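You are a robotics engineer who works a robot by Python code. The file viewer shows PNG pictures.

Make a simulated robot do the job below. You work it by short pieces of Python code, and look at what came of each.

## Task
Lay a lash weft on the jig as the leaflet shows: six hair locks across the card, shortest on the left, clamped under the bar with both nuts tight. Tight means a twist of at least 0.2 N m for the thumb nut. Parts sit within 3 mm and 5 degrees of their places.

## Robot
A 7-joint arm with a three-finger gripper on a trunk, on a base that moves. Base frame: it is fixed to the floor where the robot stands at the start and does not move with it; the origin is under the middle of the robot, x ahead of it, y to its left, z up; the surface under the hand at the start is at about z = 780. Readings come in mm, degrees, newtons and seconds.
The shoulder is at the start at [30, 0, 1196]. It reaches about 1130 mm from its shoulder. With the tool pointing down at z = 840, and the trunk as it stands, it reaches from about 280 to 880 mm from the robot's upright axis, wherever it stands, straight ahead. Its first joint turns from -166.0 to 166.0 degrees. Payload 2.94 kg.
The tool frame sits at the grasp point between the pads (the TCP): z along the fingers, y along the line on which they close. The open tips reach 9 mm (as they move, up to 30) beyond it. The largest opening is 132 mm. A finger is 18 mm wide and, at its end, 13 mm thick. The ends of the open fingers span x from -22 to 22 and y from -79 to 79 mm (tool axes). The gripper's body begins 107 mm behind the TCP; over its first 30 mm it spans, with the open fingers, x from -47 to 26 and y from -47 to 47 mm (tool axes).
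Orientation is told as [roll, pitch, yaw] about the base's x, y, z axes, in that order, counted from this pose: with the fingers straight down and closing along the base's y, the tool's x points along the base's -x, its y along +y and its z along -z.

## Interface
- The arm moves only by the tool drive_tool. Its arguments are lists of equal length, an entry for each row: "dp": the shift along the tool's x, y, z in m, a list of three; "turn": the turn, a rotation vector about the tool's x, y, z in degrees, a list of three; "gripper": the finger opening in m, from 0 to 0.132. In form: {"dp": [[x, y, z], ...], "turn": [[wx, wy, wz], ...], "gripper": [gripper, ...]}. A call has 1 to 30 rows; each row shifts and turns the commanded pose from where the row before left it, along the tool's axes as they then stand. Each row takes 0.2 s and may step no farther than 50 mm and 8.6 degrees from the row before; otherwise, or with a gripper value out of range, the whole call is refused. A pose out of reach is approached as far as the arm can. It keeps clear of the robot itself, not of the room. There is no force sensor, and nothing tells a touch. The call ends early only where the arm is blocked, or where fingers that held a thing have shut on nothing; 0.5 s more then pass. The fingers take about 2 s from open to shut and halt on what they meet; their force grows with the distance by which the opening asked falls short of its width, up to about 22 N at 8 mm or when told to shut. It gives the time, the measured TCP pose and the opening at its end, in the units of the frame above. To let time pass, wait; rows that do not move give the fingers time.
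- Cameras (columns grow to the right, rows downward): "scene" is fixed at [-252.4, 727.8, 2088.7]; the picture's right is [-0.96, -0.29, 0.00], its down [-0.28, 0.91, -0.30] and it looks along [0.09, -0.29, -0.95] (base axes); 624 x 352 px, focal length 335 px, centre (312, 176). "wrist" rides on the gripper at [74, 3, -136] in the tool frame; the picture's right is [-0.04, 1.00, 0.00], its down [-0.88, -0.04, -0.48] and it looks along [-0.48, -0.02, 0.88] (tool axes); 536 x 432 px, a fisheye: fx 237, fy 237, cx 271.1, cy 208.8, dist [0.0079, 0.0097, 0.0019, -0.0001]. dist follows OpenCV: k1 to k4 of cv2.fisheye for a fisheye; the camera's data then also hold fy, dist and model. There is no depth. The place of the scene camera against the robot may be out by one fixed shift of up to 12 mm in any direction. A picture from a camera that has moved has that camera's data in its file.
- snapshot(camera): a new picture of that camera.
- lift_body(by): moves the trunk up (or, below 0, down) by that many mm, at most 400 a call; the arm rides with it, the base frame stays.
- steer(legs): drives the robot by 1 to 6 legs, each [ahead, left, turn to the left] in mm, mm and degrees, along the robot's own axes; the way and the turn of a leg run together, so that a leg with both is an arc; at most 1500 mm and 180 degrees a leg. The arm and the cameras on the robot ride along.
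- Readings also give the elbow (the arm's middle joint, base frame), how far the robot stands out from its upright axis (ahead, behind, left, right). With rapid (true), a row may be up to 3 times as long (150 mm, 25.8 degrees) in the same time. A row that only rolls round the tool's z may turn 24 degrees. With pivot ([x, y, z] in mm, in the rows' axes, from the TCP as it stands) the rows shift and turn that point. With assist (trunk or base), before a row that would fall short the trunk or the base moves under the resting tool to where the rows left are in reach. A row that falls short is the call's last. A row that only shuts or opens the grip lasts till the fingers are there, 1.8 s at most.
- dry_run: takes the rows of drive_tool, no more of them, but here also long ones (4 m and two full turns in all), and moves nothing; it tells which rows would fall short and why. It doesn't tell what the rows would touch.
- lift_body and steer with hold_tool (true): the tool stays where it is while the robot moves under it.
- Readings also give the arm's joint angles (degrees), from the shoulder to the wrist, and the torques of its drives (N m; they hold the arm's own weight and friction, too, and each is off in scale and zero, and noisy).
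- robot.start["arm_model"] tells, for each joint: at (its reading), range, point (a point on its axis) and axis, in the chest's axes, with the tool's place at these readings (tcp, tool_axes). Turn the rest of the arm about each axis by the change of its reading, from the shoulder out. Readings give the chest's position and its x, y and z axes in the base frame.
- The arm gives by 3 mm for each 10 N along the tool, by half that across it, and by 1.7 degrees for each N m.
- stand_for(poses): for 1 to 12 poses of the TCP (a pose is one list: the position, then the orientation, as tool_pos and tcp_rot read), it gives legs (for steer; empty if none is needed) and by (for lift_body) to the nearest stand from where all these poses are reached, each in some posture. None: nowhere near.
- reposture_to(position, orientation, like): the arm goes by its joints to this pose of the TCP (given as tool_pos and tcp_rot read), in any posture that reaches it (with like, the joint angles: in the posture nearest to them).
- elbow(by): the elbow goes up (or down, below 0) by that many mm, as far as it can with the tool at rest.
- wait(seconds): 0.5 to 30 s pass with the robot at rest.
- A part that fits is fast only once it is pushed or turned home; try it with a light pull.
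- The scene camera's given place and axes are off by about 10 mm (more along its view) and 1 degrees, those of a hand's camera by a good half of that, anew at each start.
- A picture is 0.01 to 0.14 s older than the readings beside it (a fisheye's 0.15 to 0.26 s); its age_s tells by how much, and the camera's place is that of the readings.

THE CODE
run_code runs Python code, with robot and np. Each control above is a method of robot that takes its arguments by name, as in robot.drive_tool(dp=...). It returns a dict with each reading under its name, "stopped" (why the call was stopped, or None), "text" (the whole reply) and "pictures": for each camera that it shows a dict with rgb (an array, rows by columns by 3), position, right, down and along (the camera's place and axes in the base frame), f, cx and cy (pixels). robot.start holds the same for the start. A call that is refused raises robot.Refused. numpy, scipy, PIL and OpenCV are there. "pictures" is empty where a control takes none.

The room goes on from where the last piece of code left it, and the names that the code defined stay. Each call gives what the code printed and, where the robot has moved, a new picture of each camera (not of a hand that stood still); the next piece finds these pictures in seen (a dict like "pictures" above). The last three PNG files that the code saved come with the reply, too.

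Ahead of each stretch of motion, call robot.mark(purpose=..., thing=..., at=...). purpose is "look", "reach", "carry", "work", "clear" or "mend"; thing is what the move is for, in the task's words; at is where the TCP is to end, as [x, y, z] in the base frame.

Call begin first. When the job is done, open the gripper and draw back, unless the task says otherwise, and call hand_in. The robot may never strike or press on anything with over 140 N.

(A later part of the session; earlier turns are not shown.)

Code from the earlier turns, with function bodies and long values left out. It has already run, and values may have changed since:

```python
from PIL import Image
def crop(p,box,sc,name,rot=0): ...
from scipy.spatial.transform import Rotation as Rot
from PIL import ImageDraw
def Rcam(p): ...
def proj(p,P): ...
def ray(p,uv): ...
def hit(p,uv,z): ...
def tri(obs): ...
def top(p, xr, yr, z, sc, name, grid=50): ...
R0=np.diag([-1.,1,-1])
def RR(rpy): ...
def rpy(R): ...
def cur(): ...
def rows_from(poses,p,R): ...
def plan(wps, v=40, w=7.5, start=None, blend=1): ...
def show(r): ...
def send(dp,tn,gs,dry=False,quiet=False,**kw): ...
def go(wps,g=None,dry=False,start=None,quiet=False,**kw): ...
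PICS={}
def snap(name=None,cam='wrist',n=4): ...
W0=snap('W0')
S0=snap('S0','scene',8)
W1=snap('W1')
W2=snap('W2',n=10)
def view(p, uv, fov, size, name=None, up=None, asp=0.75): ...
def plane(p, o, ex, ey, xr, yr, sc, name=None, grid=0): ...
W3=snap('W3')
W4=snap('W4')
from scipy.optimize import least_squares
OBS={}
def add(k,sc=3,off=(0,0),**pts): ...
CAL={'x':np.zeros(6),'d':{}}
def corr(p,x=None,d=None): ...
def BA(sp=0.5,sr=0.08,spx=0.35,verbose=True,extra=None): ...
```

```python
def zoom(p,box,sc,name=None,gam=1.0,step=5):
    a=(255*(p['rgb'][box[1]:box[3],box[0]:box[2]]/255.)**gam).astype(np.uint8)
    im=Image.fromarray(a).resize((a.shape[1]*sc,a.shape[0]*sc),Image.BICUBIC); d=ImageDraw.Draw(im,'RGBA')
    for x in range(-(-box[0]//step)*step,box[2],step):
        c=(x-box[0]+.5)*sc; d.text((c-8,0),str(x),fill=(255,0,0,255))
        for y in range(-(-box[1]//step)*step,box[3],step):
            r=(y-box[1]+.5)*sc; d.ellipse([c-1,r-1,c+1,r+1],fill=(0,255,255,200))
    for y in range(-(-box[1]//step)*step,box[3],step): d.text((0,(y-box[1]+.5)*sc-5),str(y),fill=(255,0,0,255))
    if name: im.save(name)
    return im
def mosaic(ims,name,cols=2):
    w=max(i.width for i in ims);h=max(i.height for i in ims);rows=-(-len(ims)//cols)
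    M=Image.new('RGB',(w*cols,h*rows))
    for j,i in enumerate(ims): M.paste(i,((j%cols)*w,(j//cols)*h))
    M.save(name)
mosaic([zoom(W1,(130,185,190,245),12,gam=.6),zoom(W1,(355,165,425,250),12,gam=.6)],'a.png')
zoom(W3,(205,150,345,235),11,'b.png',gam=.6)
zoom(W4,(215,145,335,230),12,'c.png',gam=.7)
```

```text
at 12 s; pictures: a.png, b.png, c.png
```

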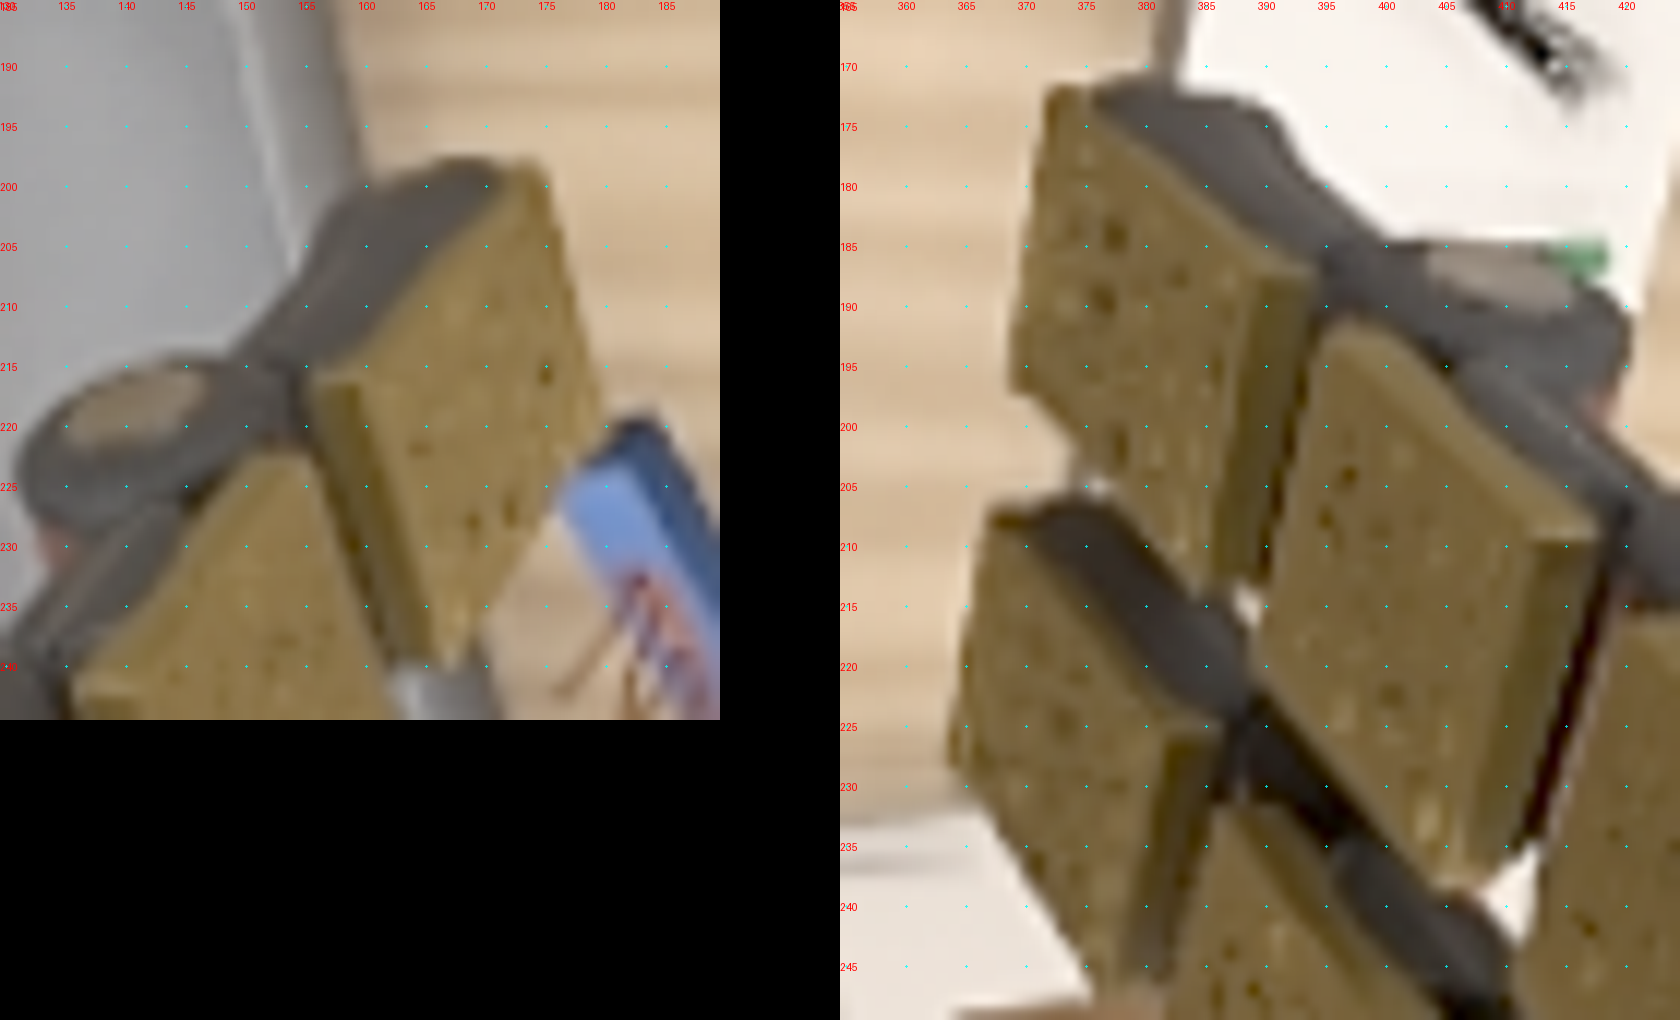

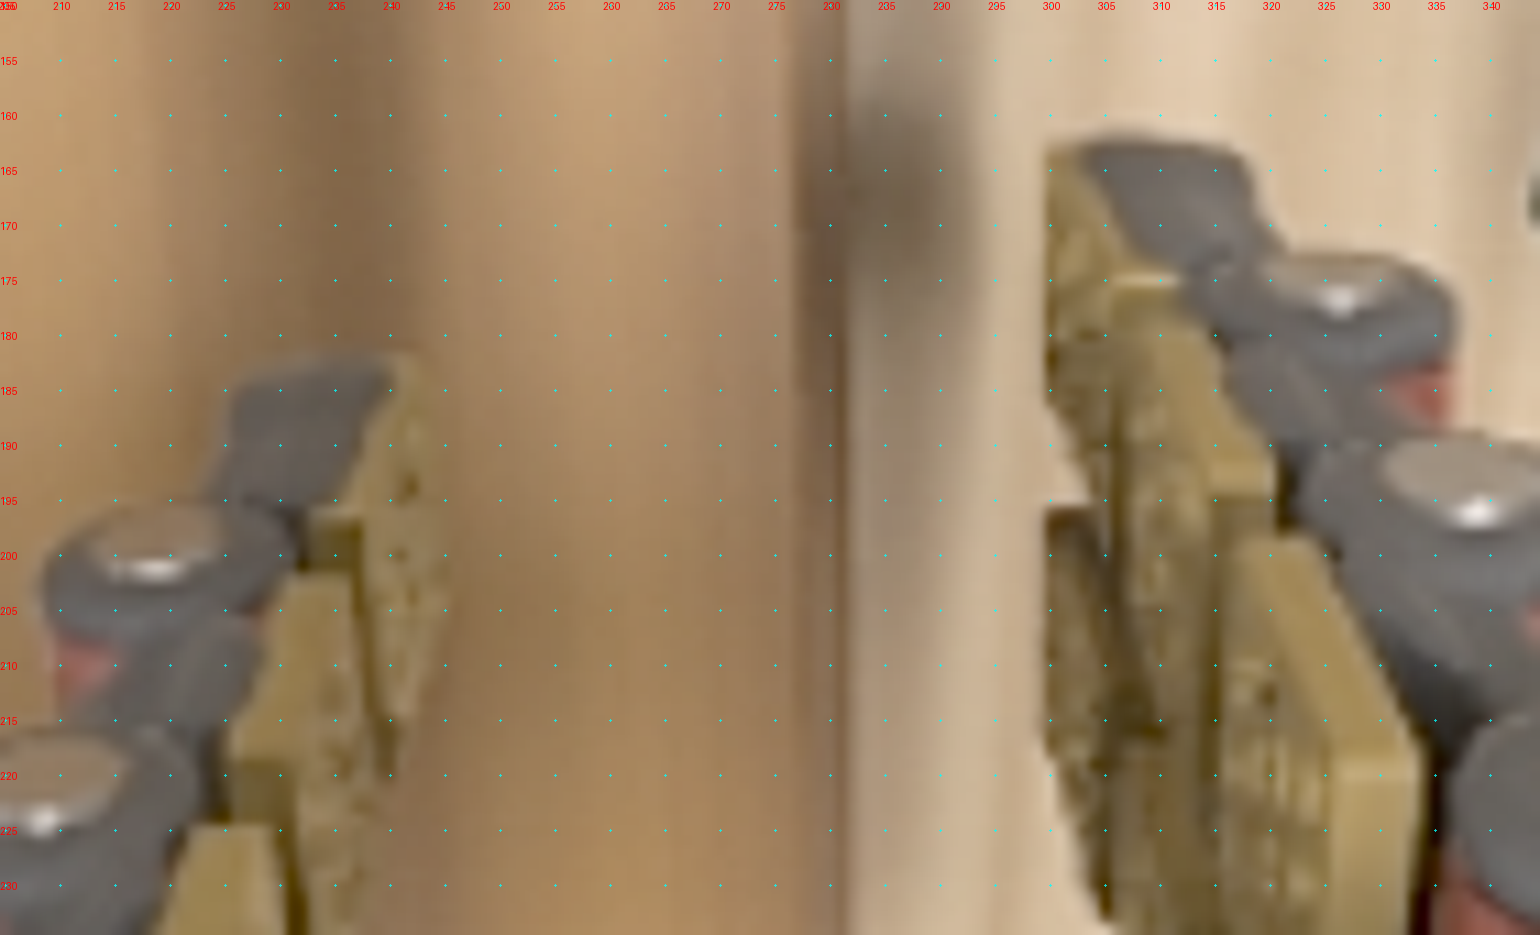

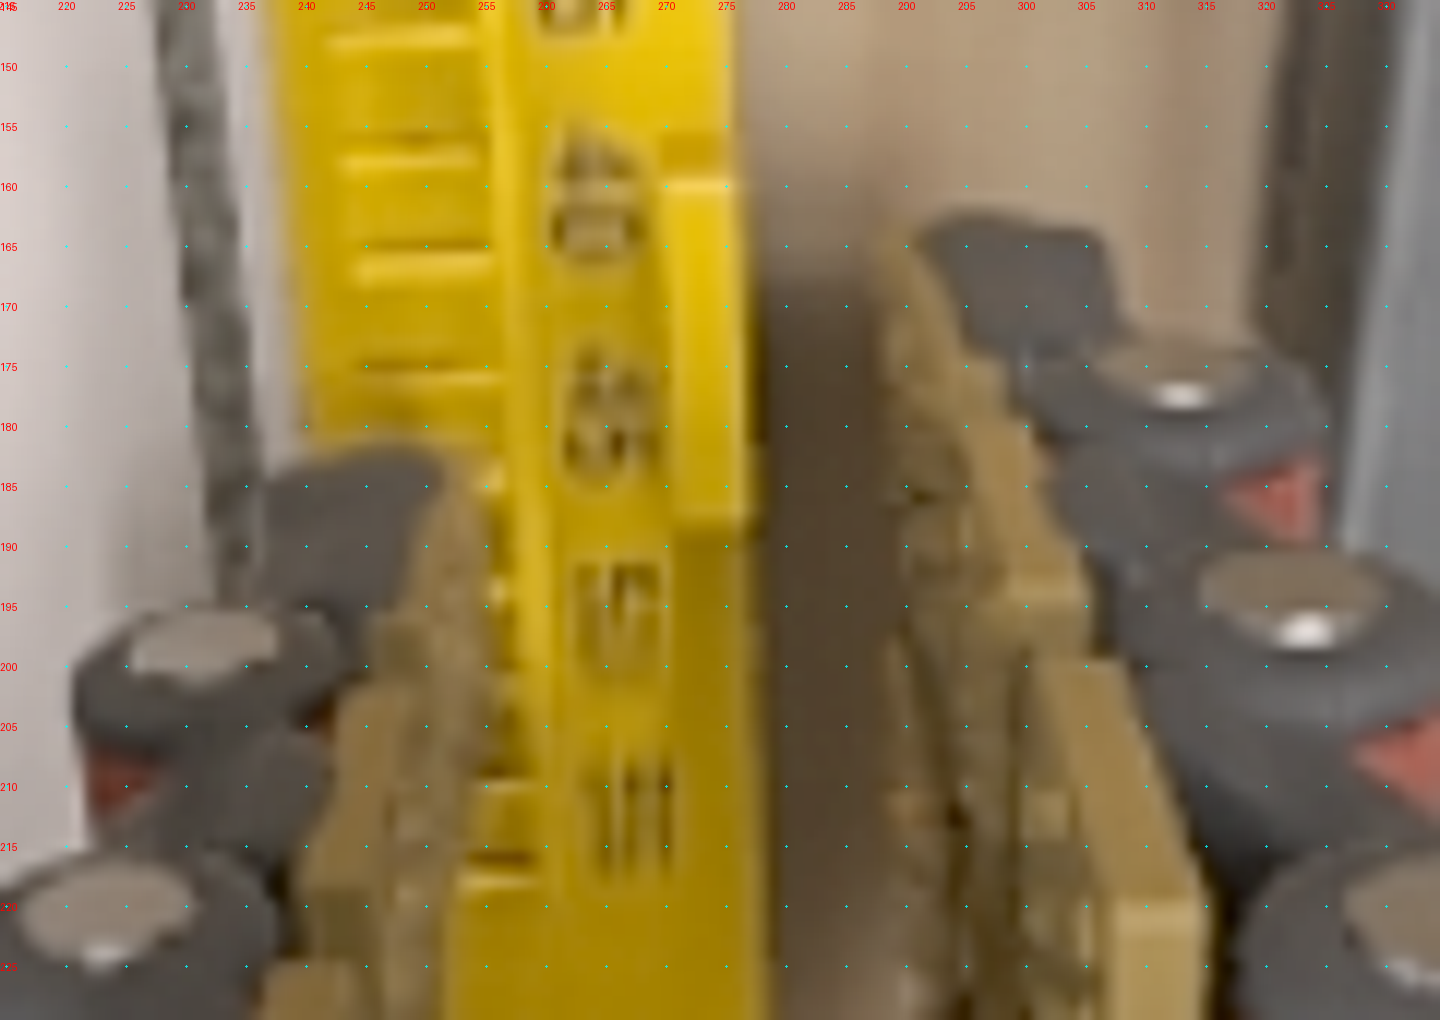

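```python
NOMt=np.array([74.2,2.7,-136.4]); NOMR=Rot.from_euler('xyz',[-28.415,0.056,92.45],degrees=True).as_matrix()
def toolcam(x=None):
    q={k:W0[k] for k in('f','fy','cx','cy','dist','model')}; q['position']=NOMt; q['right'],q['down'],q['along']=NOMR.T
    return corr(q,x)
FO=[(132.1,0,9,-1,(174.7,198)),(132.1,0,-9,-1,(180,220)),(132.1,0,22,1,(371.5,171.7)),(132.1,0,4,1,(368.4,196.5)),(132.1,0,-4,1,(366.8,206.8)),(132.1,0,-22,1,(363.3,228.8)),
(40.2,1,9,-1,(242.5,182)),(40.2,1,-9,-1,(245.3,203)),(40.2,1,22,1,(299.5,163)),(40.2,1,4,1,(299.5,186)),(40.2,1,-4,1,(299.5,195.7)),(40.2,1,-22,1,(299,217)),(24.5,2,9,-1,(254,182.5)),(24.5,2,22,1,(288,164))]
def ff(z,rot=None,sr=0.6):
    c=toolcam(z[:6]); zt=[9,z[6],z[7]]; res=[]
    for o,i,x,sg,uv in FO:
        xx={9:z[9],22:z[10]+z[9],4:z[10]-z[9]}[abs(x)]*np.sign(x)
        res.append((proj(c,[xx,sg*(o/2+z[8]),zt[i]])-uv)/0.4)
    return np.r_[np.ravel(res),(z[3:6]-(0 if rot is None else rot))/sr]
for rot,sr in((None,5),(CAL['x'][3:],0.1)):
    so=least_squares(ff,np.r_[np.zeros(6),30,30,0,9,13],args=(rot,sr)); print(so.x,so.cost,np.sqrt(np.diag(np.linalg.inv(so.jac.T@so.jac))),toolcam(so.x[:6])['position'])
print(toolcam()['position'])
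```

```text
[ 2.14 -0.24  6.35  0.5  -0.73 -0.03 30.83 29.13  0.53  8.92 12.98] 6.62675559546344 [1.9  2.76 0.58 1.   0.6  0.11 0.98 1.18 0.21 0.1  0.12] [  71.3     4.73 -130.71]
[-0.32 -1.84  6.61 -0.1   0.06 -0.03 30.25 28.42  0.4   8.94 13.03] 8.70542181394681 [0.32 0.3  0.55 0.1  0.1  0.07 0.43 0.73 0.16 0.1  0.12] [  72.69    2.32 -129.71]
[  71.96    1.23 -147.1 ]
at 12 s; pictures: none, as the robot has not moved
```

```python
OBS.pop(('W0','pBR'))
FZ=[30.0,29.3,0.4,8.94,13.0]
def extra(x,X): return ff(np.r_[x,FZ],None,100)
BA(1.0,0.25,extra=extra)
print(toolcam()['position'])
def truetcp(k):
    c=corr(k);t=toolcam(); R=Rcam(c)@Rcam(t).T; return c['position']-R@t['position'],R
for k in ['W0','W1','W2','W3','W4']:
    t,R=truetcp(k);print(k,t,rpy(R),PICS[k]['tcp'][0],rpy(PICS[k]['tcp'][1]))
```

```text
cost 55.46989654003117 x [ 0.5  -1.37  6.54  0.08 -0.22  0.08] sd [0.57 0.51 0.29 0.18 0.18 0.09]
W0 [ 0.27 -0.06  0.05  0.07 -0.25 -0.08] rms 0.22 []
W1 [ 1.94  0.45 -1.59  0.25 -0.07 -0.25] rms 0.29 []
W2 [-2.03 -0.14 -0.29 -0.18  0.18 -0.21] rms 0.15 []
W3 [ 0.27  0.25  0.87  0.04 -0.27  0.5 ] rms 0.26 []
W4 [-0.54 -0.51  0.63  0.02  0.22 -0.13] rms 0.26 []
cBL [304.9 303.6 781.3] [1.  0.9 1.3]
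cBR [373.5 150.6 781.7] [1.3 1.2 1.5]
cFL [221.9 266.9 780.6] [1.2 0.9 1.5]
cFR [290.6 113.6 781.6] [1.3 1.2 1.5]
cHL [273.1 274.7 782.1] [1.1 0.9 1.3]
cHR [330.1 146.3 781. ] [1.3 1.2 1.6]
hkL [567.7 358.  777.8] [1.6 1.2 1.7]
hkLb [749.7 427.2 775.5] [6.5 1.9 4. ]
hkR [720.8 -32.4 781.8] [3.2 2.4 3.4]
jBL [215.3 576.5 827.7] [1.  1.  2.6]
jBR [292.3 382.7 820. ] [1.  0.9 1.3]
jFL [117.3 537.1 829.7] [1.4 0.9 2.4]
lfR [372.4 647.5 782.4] [1.4 1.  1.6]
nut1 [680.5 455.4 782. ] [5.6 1.6 3.6]
pBR [665.2 518.  847.4] [5.  1.4 2.8]
pFLb [410.3 579.7 780.4] [1.4 1.  1.5]
pFR [452.7 450.3 853.7] [1.1 0.9 1.2]
pFRb [453.2 448.5 781.3] [1.2 1.  1.4]
sL [183.2 527.5 855.4] [1.  0.8 2.1]
sR [233.5 398.6 848.8] [1.  0.8 1.5]
scR [249.4 356.2 776.4] [2.2 2.4 6.6]
shBR [312.9 671.1 789.6] [1.3 0.9 1.6]
shFR [126.5 605.3 793.9] [1.5 1.4 3.1]
tBL [365.8 605.9 789.8] [1.2 0.9 1.4]
tBR [383.5 503.6 790.6] [1.1 1.  1.3]
tFL [315.8 596.9 788.8] [1.1 0.9 1.4]
tFR [334.1 495.  790. ] [1.1 1.  1.3]
[  72.27    3.13 -130.  ]
W0 [ 480.54  135.41 1123.87] [-0.   -0.17 -0.17] [ 480.5  134.9 1122.4] [-0.1  0.2 -0. ]
W1 [266.45 471.82 985.13] [ 0.13 -0.18 21.72] [263.8 470.3 987.2] [ 0.  -0.1 22. ]
W2 [305.77 783.89 904.33] [ -0.31 -25.57  22.03] [306.6 785.6 904.6] [ -0.2 -25.8  22.1]
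W3 [249.88 477.27 905.  ] [  0.18   0.12 -67.52] [249.5 476.4 903.4] [ -0.    0.1 -68.1]
W4 [335.69 224.15 861.01] [  0.21   0.47 -65.99] [336.5 223.4 860.7] [  0.3   0.4 -65.8]
at 12 s; pictures: none, as the robot has not moved
```

```python
def rel(p,at=None):
    # camera placed by the hand's reading and the calibrated mount
    t,R=p['tcp'] if at is None else at; c=toolcam(); q=dict(p); q['position']=t+R@c['position']; q['right'],q['down'],q['along']=(R@Rcam(c)).T; return q
def pnp(c,model,uv,x0):
    model=np.array(model,float);uv=np.array(uv,float)
    f=lambda z:(proj(c,z[:3]+model@Rot.from_euler('xyz',z[3:],degrees=True).as_matrix().T)-uv).ravel()
    so=least_squares(lambda z:np.r_[f(z)/.3,z[3:5]/x0[6]],x0[:6]); return so.x,f(so.x)
CM=dict(cBL=(41,84,0),cBR=(41,-84,0),cFL=(-49.5,84,0),cFR=(-49.5,-84,0),cHL=(0,70,0),cHR=(0,-70,0))
c=corr('W4'); ns=[n for n in CM if ('W4',n) in OBS]
z,e=pnp(c,[CM[n] for n in ns],[OBS[('W4',n)] for n in ns],[300,210,781,0,0,24,5]);print(z,e)
Rc=Rot.from_euler('xyz',z[3:],degrees=True).as_matrix()
for h in (0,8,10,12,14): print(h,[ (Rc.T@(hit(c,u,z[2]+h)-z[:3]))[:2] for u in [(269.5,155.5),(275.7,155.5),(269.5,159.3),(275.8,159.3),(270.7,188.3),(276.8,188.2)]])
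plane(c,z[:3],-Rc[:,1],-Rc[:,0],(-90,90),(-50,55),8,'a.png',10)
zoom(W4,(215,85,285,165),14,'b.png')
CARD0=(z[:3],Rc)
```

```text
[301.67 210.49 781.33  -0.17   0.2   24.04] [ 0.07 -0.37 -0.32 -0.05  0.09 -0.03  0.19  0.14 -0.02  0.3 ]
0 [array([35.59, 13.68]), array([41.23, 13.42]), array([35.42, 10.06]), array([41.18,  9.79]), array([ 35.15, -18.91]), array([ 41.02, -19.08])]
8 [array([35.71, 15.79]), array([41.13, 15.54]), array([35.54, 12.31]), array([41.08, 12.05]), array([ 35.29, -15.56]), array([ 40.93, -15.72])]
10 [array([35.74, 16.32]), array([41.11, 16.07]), array([35.57, 12.87]), array([41.06, 12.62]), array([ 35.32, -14.73]), array([ 40.91, -14.89])]
12 [array([35.77, 16.85]), array([41.08, 16.6 ]), array([35.6 , 13.43]), array([41.03, 13.18]), array([ 35.35, -13.89]), array([ 40.88, -14.05])]
14 [array([35.8 , 17.37]), array([41.06, 17.13]), array([35.63, 13.99]), array([41.01, 13.75]), array([ 35.38, -13.05]), array([ 40.86, -13.21])]
at 12 s; pictures: a.png, b.png
```

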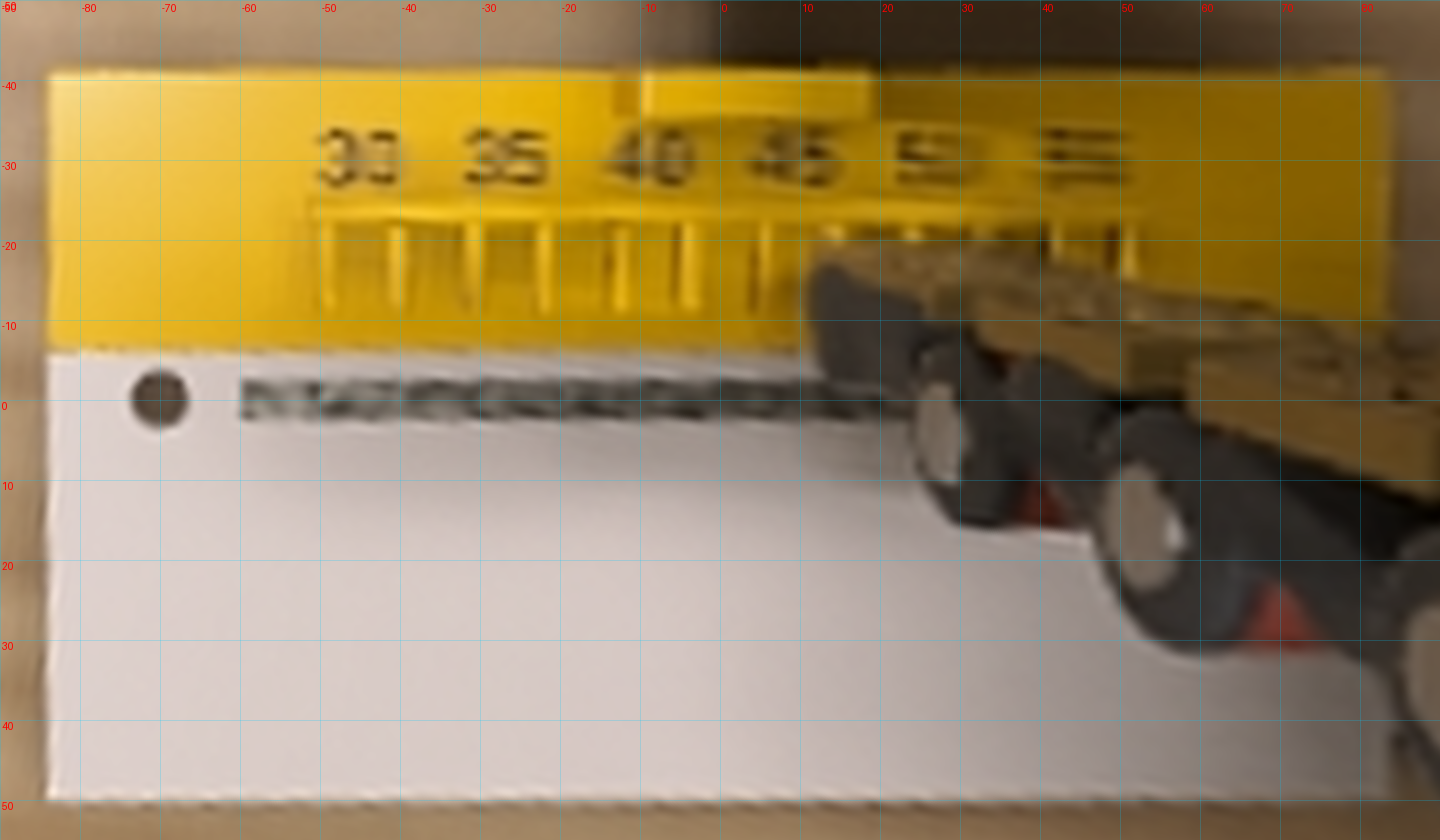

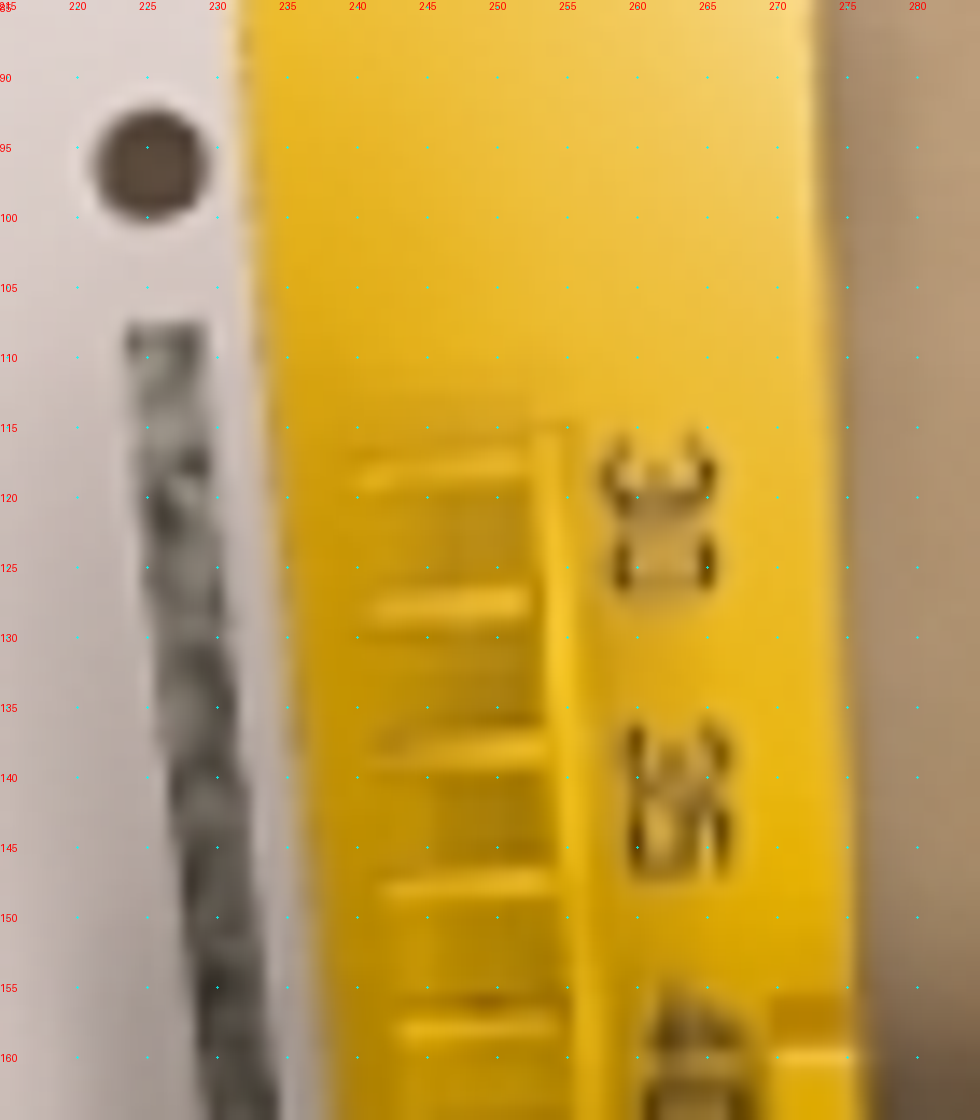

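```python
tg=CARD0[0]+CARD0[1]@np.array([38.2,0,0]); tg[2]=781.3+2.8+30
print(tg)
robot.mark(purpose='reach',thing='card',at=tg.tolist())
r=go([(tg,[0,0.1,-65.96])],start=truetcp('W4'),v=16)
W5=snap('W5')
crop(W5,(120,30,400,300),5,'a.png')
```

```text
[336.56 226.06 814.1 ]
t 13.1 pos [337.4, 224.3, 813.3] rot [0.1, -0.5, -65.7] open 24.5 stopped None
   q [-36.4, 9.6, 53.4, 105.9, -2.1, 10.8, 104.2] tau [0.49, -16.64, -16.44, -3.83, -0.1, 0.02, 0.13]
at 13 s; pictures: scene, wrist, a.png
```

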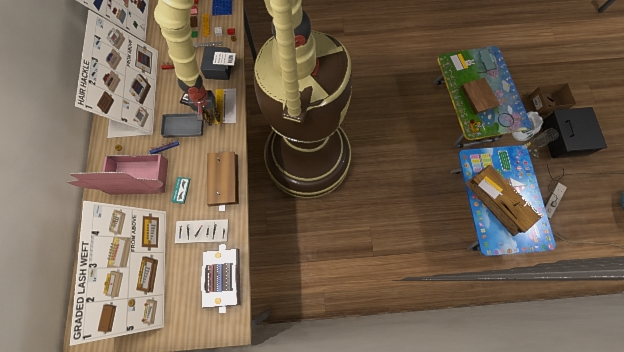

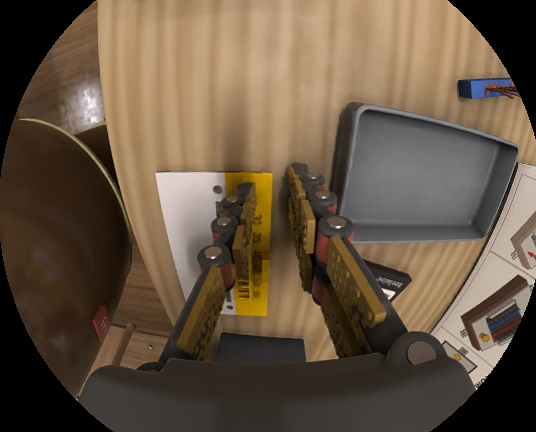

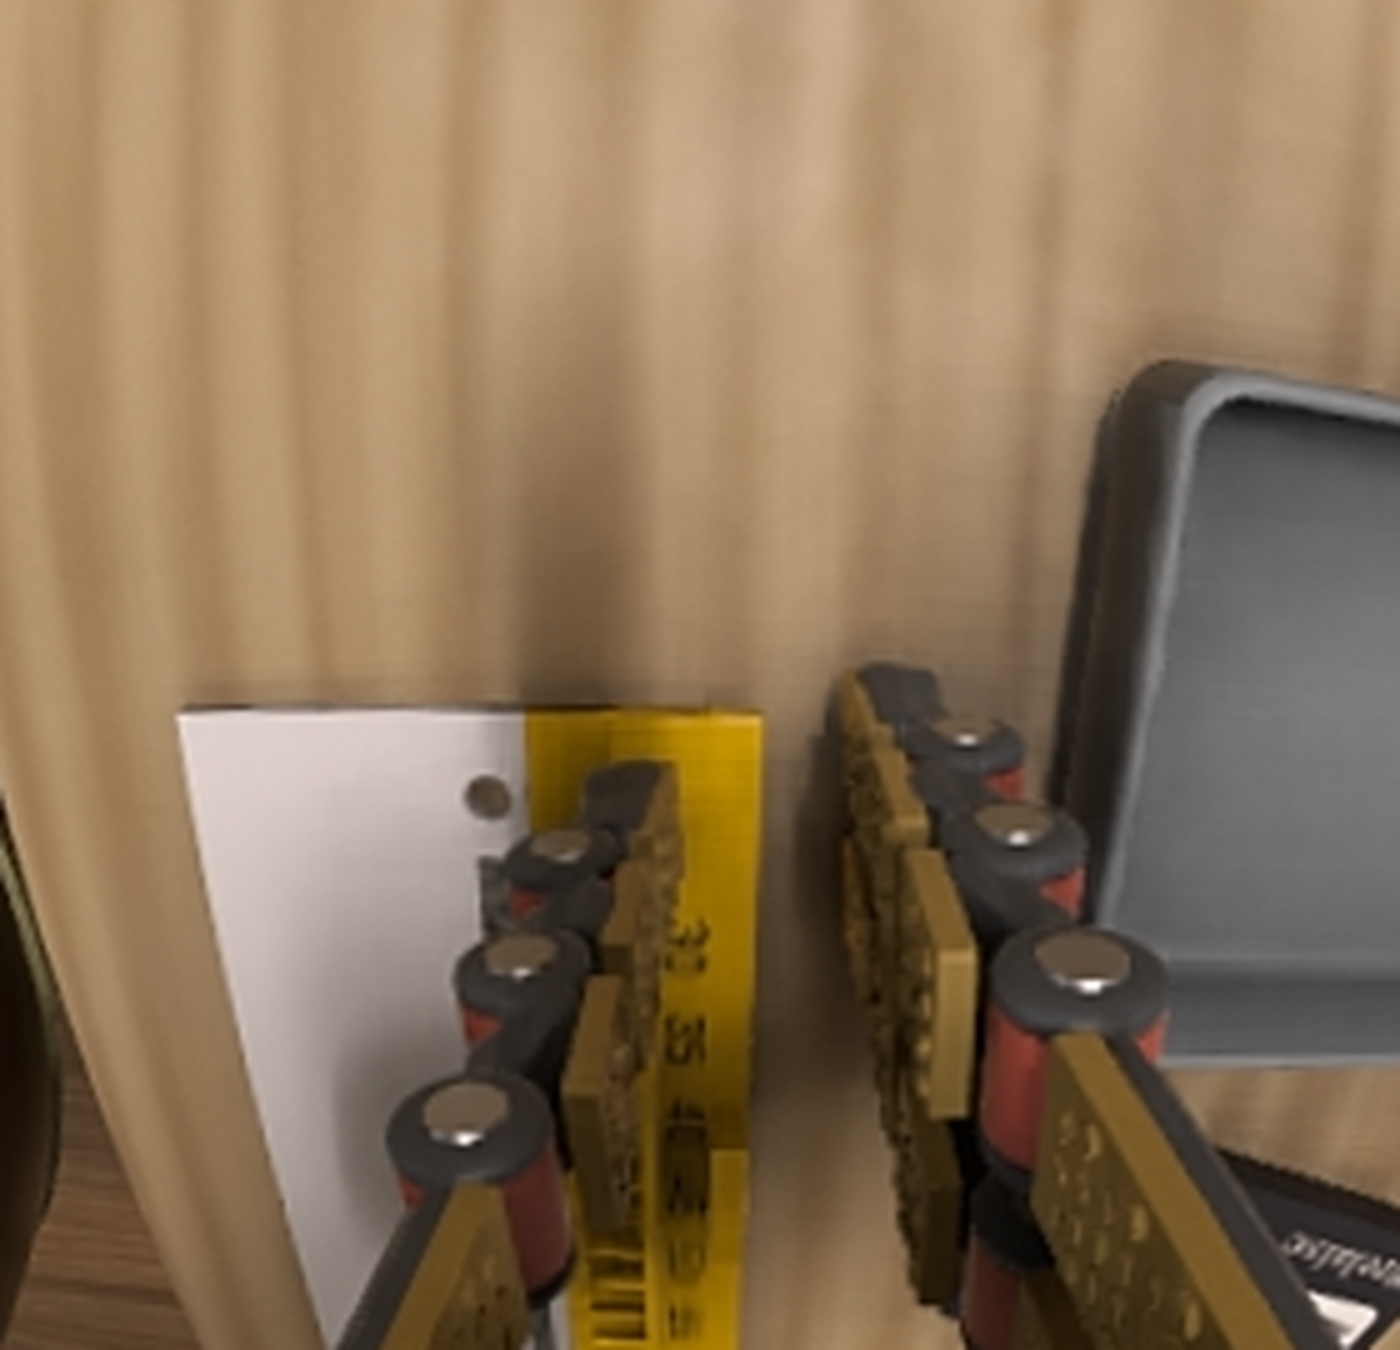

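```python
print(r['text'])
S5=snap('S5','scene')
mosaic([zoom(S0,(150,30,270,170),6,step=10),zoom(S5,(150,30,270,170),6,step=10)],'a.png')
crop(W5,(0,0,536,432),3,'b.png')
zoom(W5,(195,165,300,325),9,'c.png',gam=.7)
```

```text
time: 13.1
tool_pos: [337.4, 224.3, 813.3]
tcp_rot: [0.1, -0.5, -65.7]
opening: 24.5
joint angles: [-36.4, 9.6, 53.4, 105.9, -2.1, 10.8, 104.2]
joint torques: [0.49, -16.64, -16.44, -3.83, -0.1, 0.02, 0.13]
elbow: [236.3, 152.2, 1479.5]
joints allow a turn about the tool's z of: [70.0, -360.0]
trunk travel left (down, up): [-260.0, 280.0]
robot x, y, heading: [-0.8, -3.2, 0.1]
stands out: [398.0, 270.0, 317.0, 270.0]
chest position: [4.5, 3.2, 1194.7]
chest axes: [[1.0, 0.0, -0.003], [0.0, 1.0, -0.0026], [0.003, 0.0026, 1.0]]
at 13 s; pictures: a.png, b.png, c.png
```

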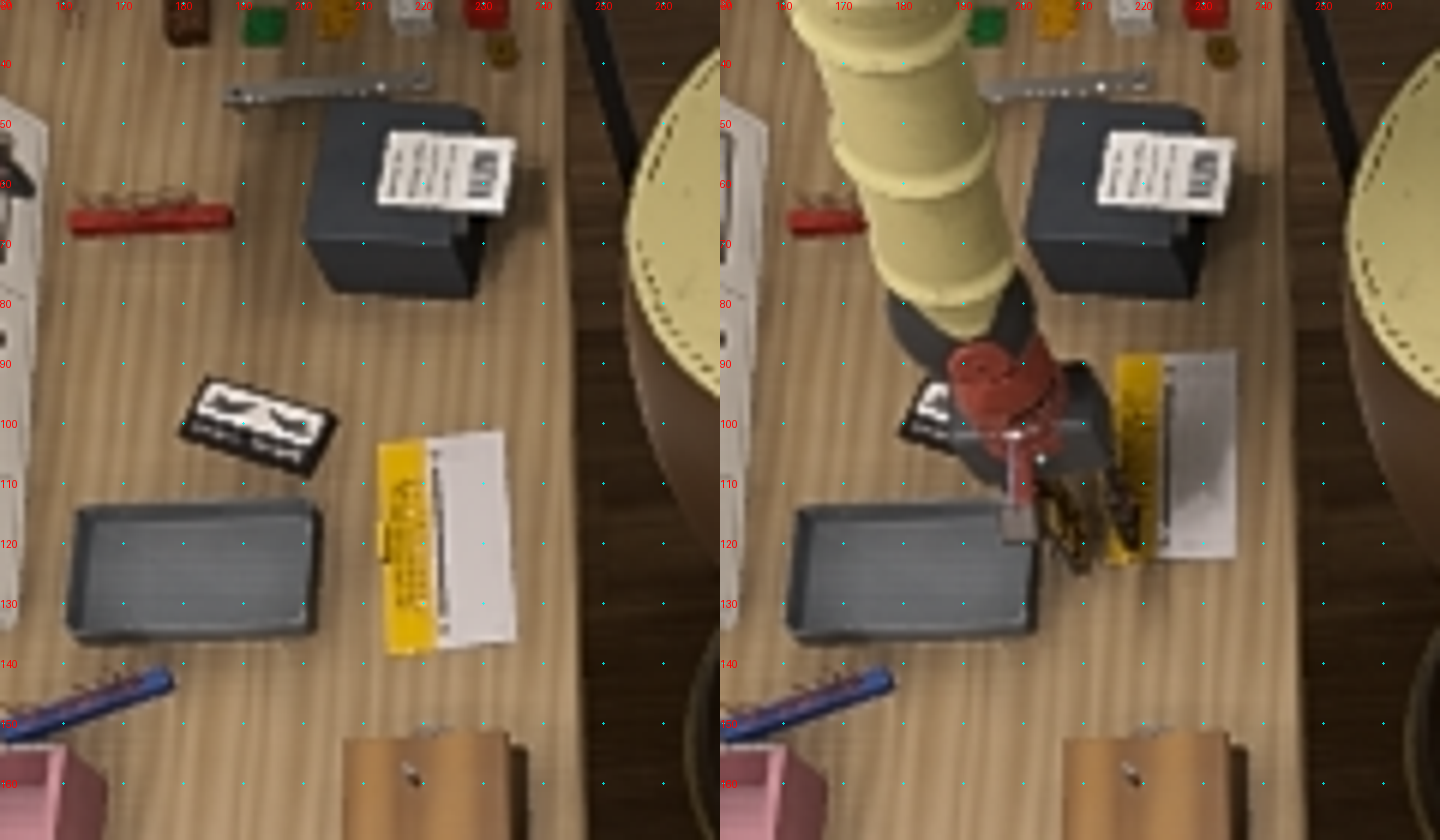

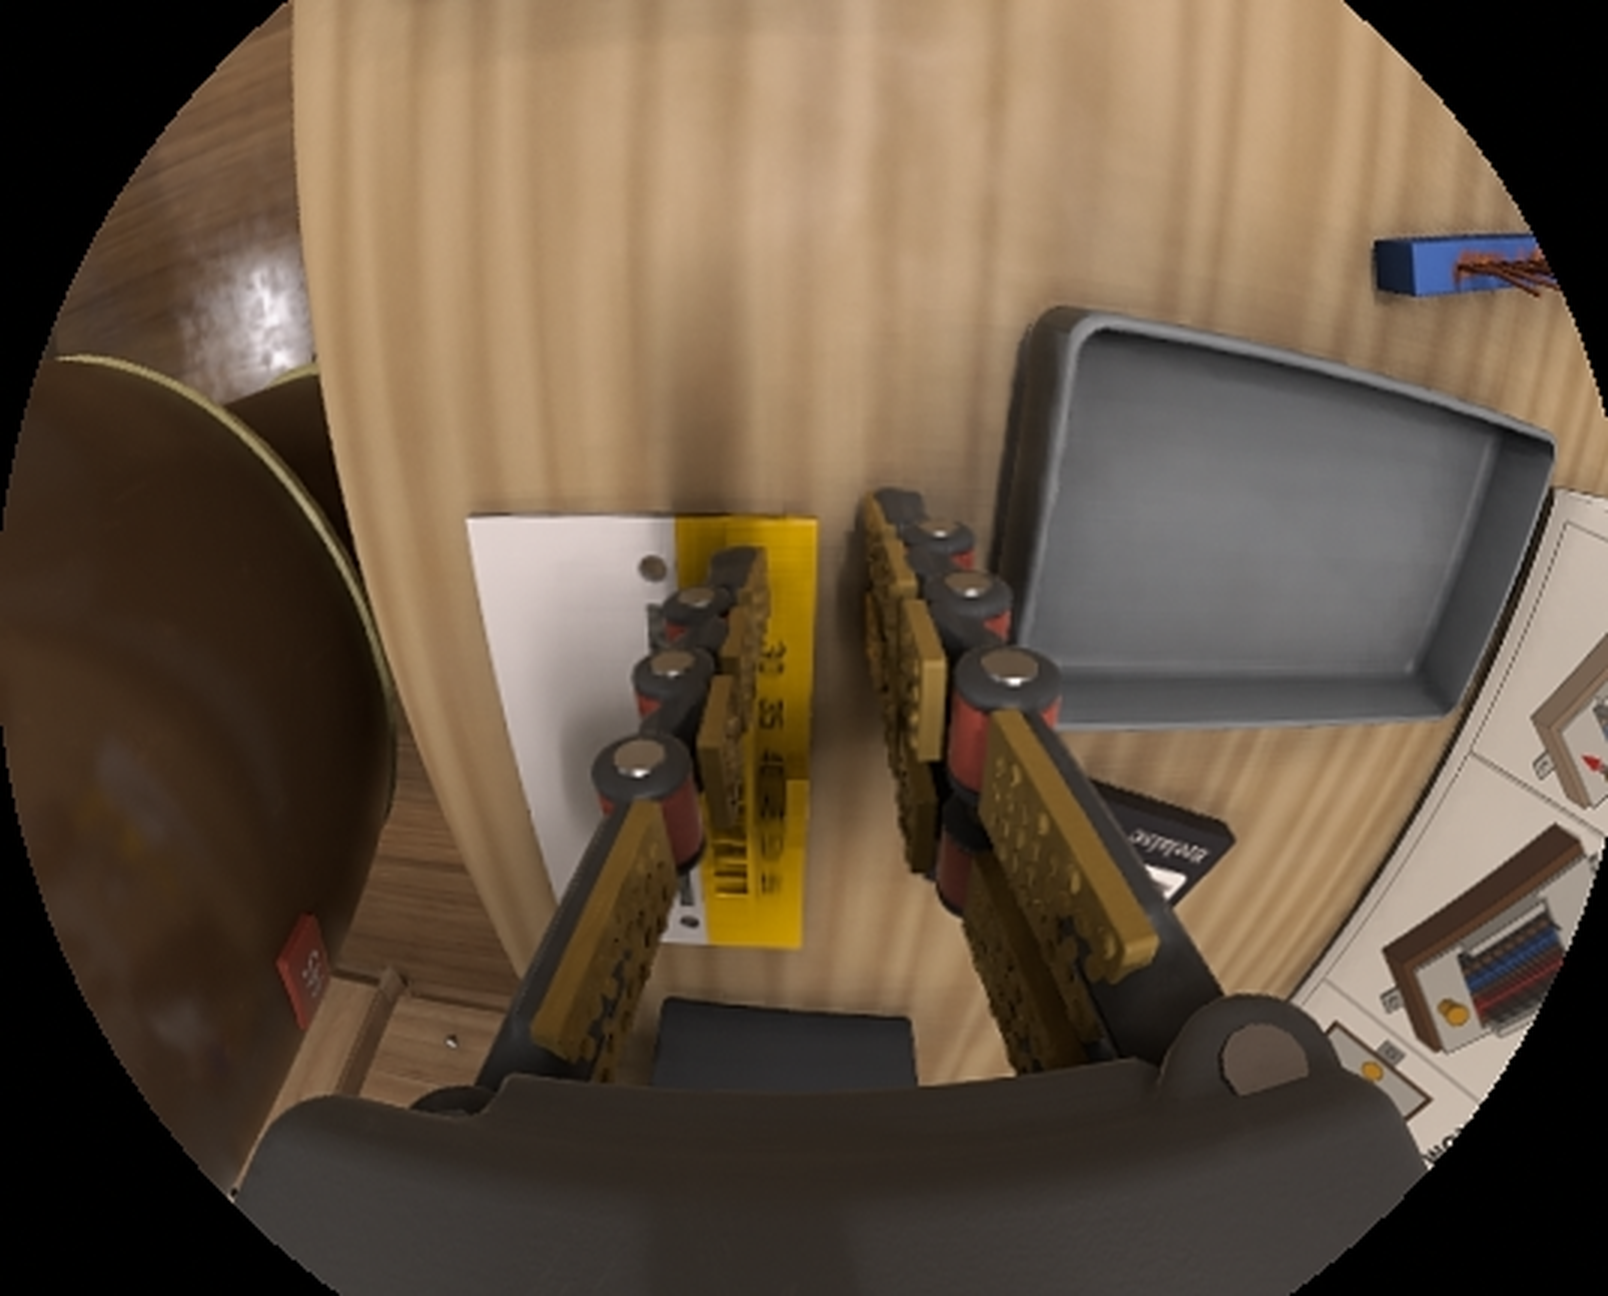

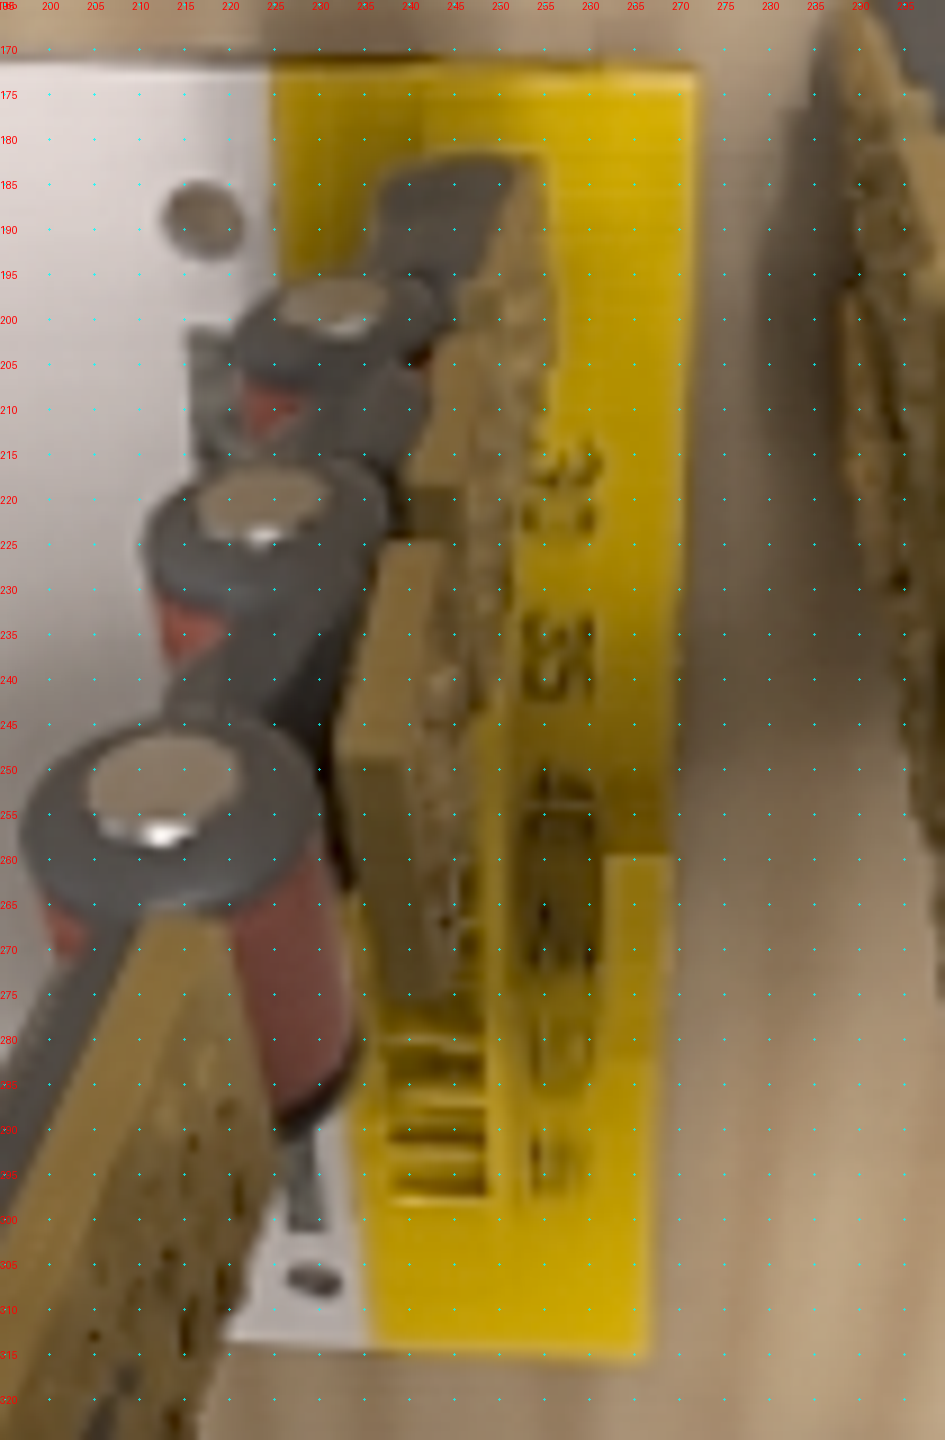

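```python
tc=toolcam()
def pnp_tool(model,uv,x0,sig=5):
    # pose in a frame with origin at TCP, axes: X=-tool x, Y=tool y, Z=up(-tool z)
    c=rel(W0,(np.zeros(3),R0)); return pnp(c,model,uv,list(x0)+[sig])
uv5=dict(cFL=(155.7,172.2),cBL=(272,172.6),cBR=(266.5,315.6),cHL=(217.1,189),cHR=(229.3,306.8))
z,e=pnp_tool([CM[n] for n in uv5],list(uv5.values()),[60,-38,-32,0,0,90]);print(z,e)
Rc=Rot.from_euler('xyz',z[3:],degrees=True).as_matrix()
print('TCP in card frame',Rc.T@(-z[:3]),'tip',Rc.T@(np.array([0,-18,-30])-z[:3]))
c=rel(W5,(np.zeros(3),R0))
plane(c,z[:3],-Rc[:,1],-Rc[:,0],(-90,90),(-70,55),8,'a.png',10)
zoom(W5,(225,265,275,320),20,'b.png',gam=.7)
c=corr('W3');plane(c,CARD0[0],-CARD0[1][:,1],-CARD0[1][:,0],(-90,90),(-50,55),8,'c.png',10)
```

```text
[ 66.14 -46.89 -32.76   0.2    0.74  85.37] [-0.09 -0.13 -0.13  0.07 -0.09 -0.05  0.16  0.02  0.16  0.08]
TCP in card frame [40.97 69.83 33.05] tip [23.41 68.27  2.83]
at 13 s; pictures: a.png, b.png, c.png
```

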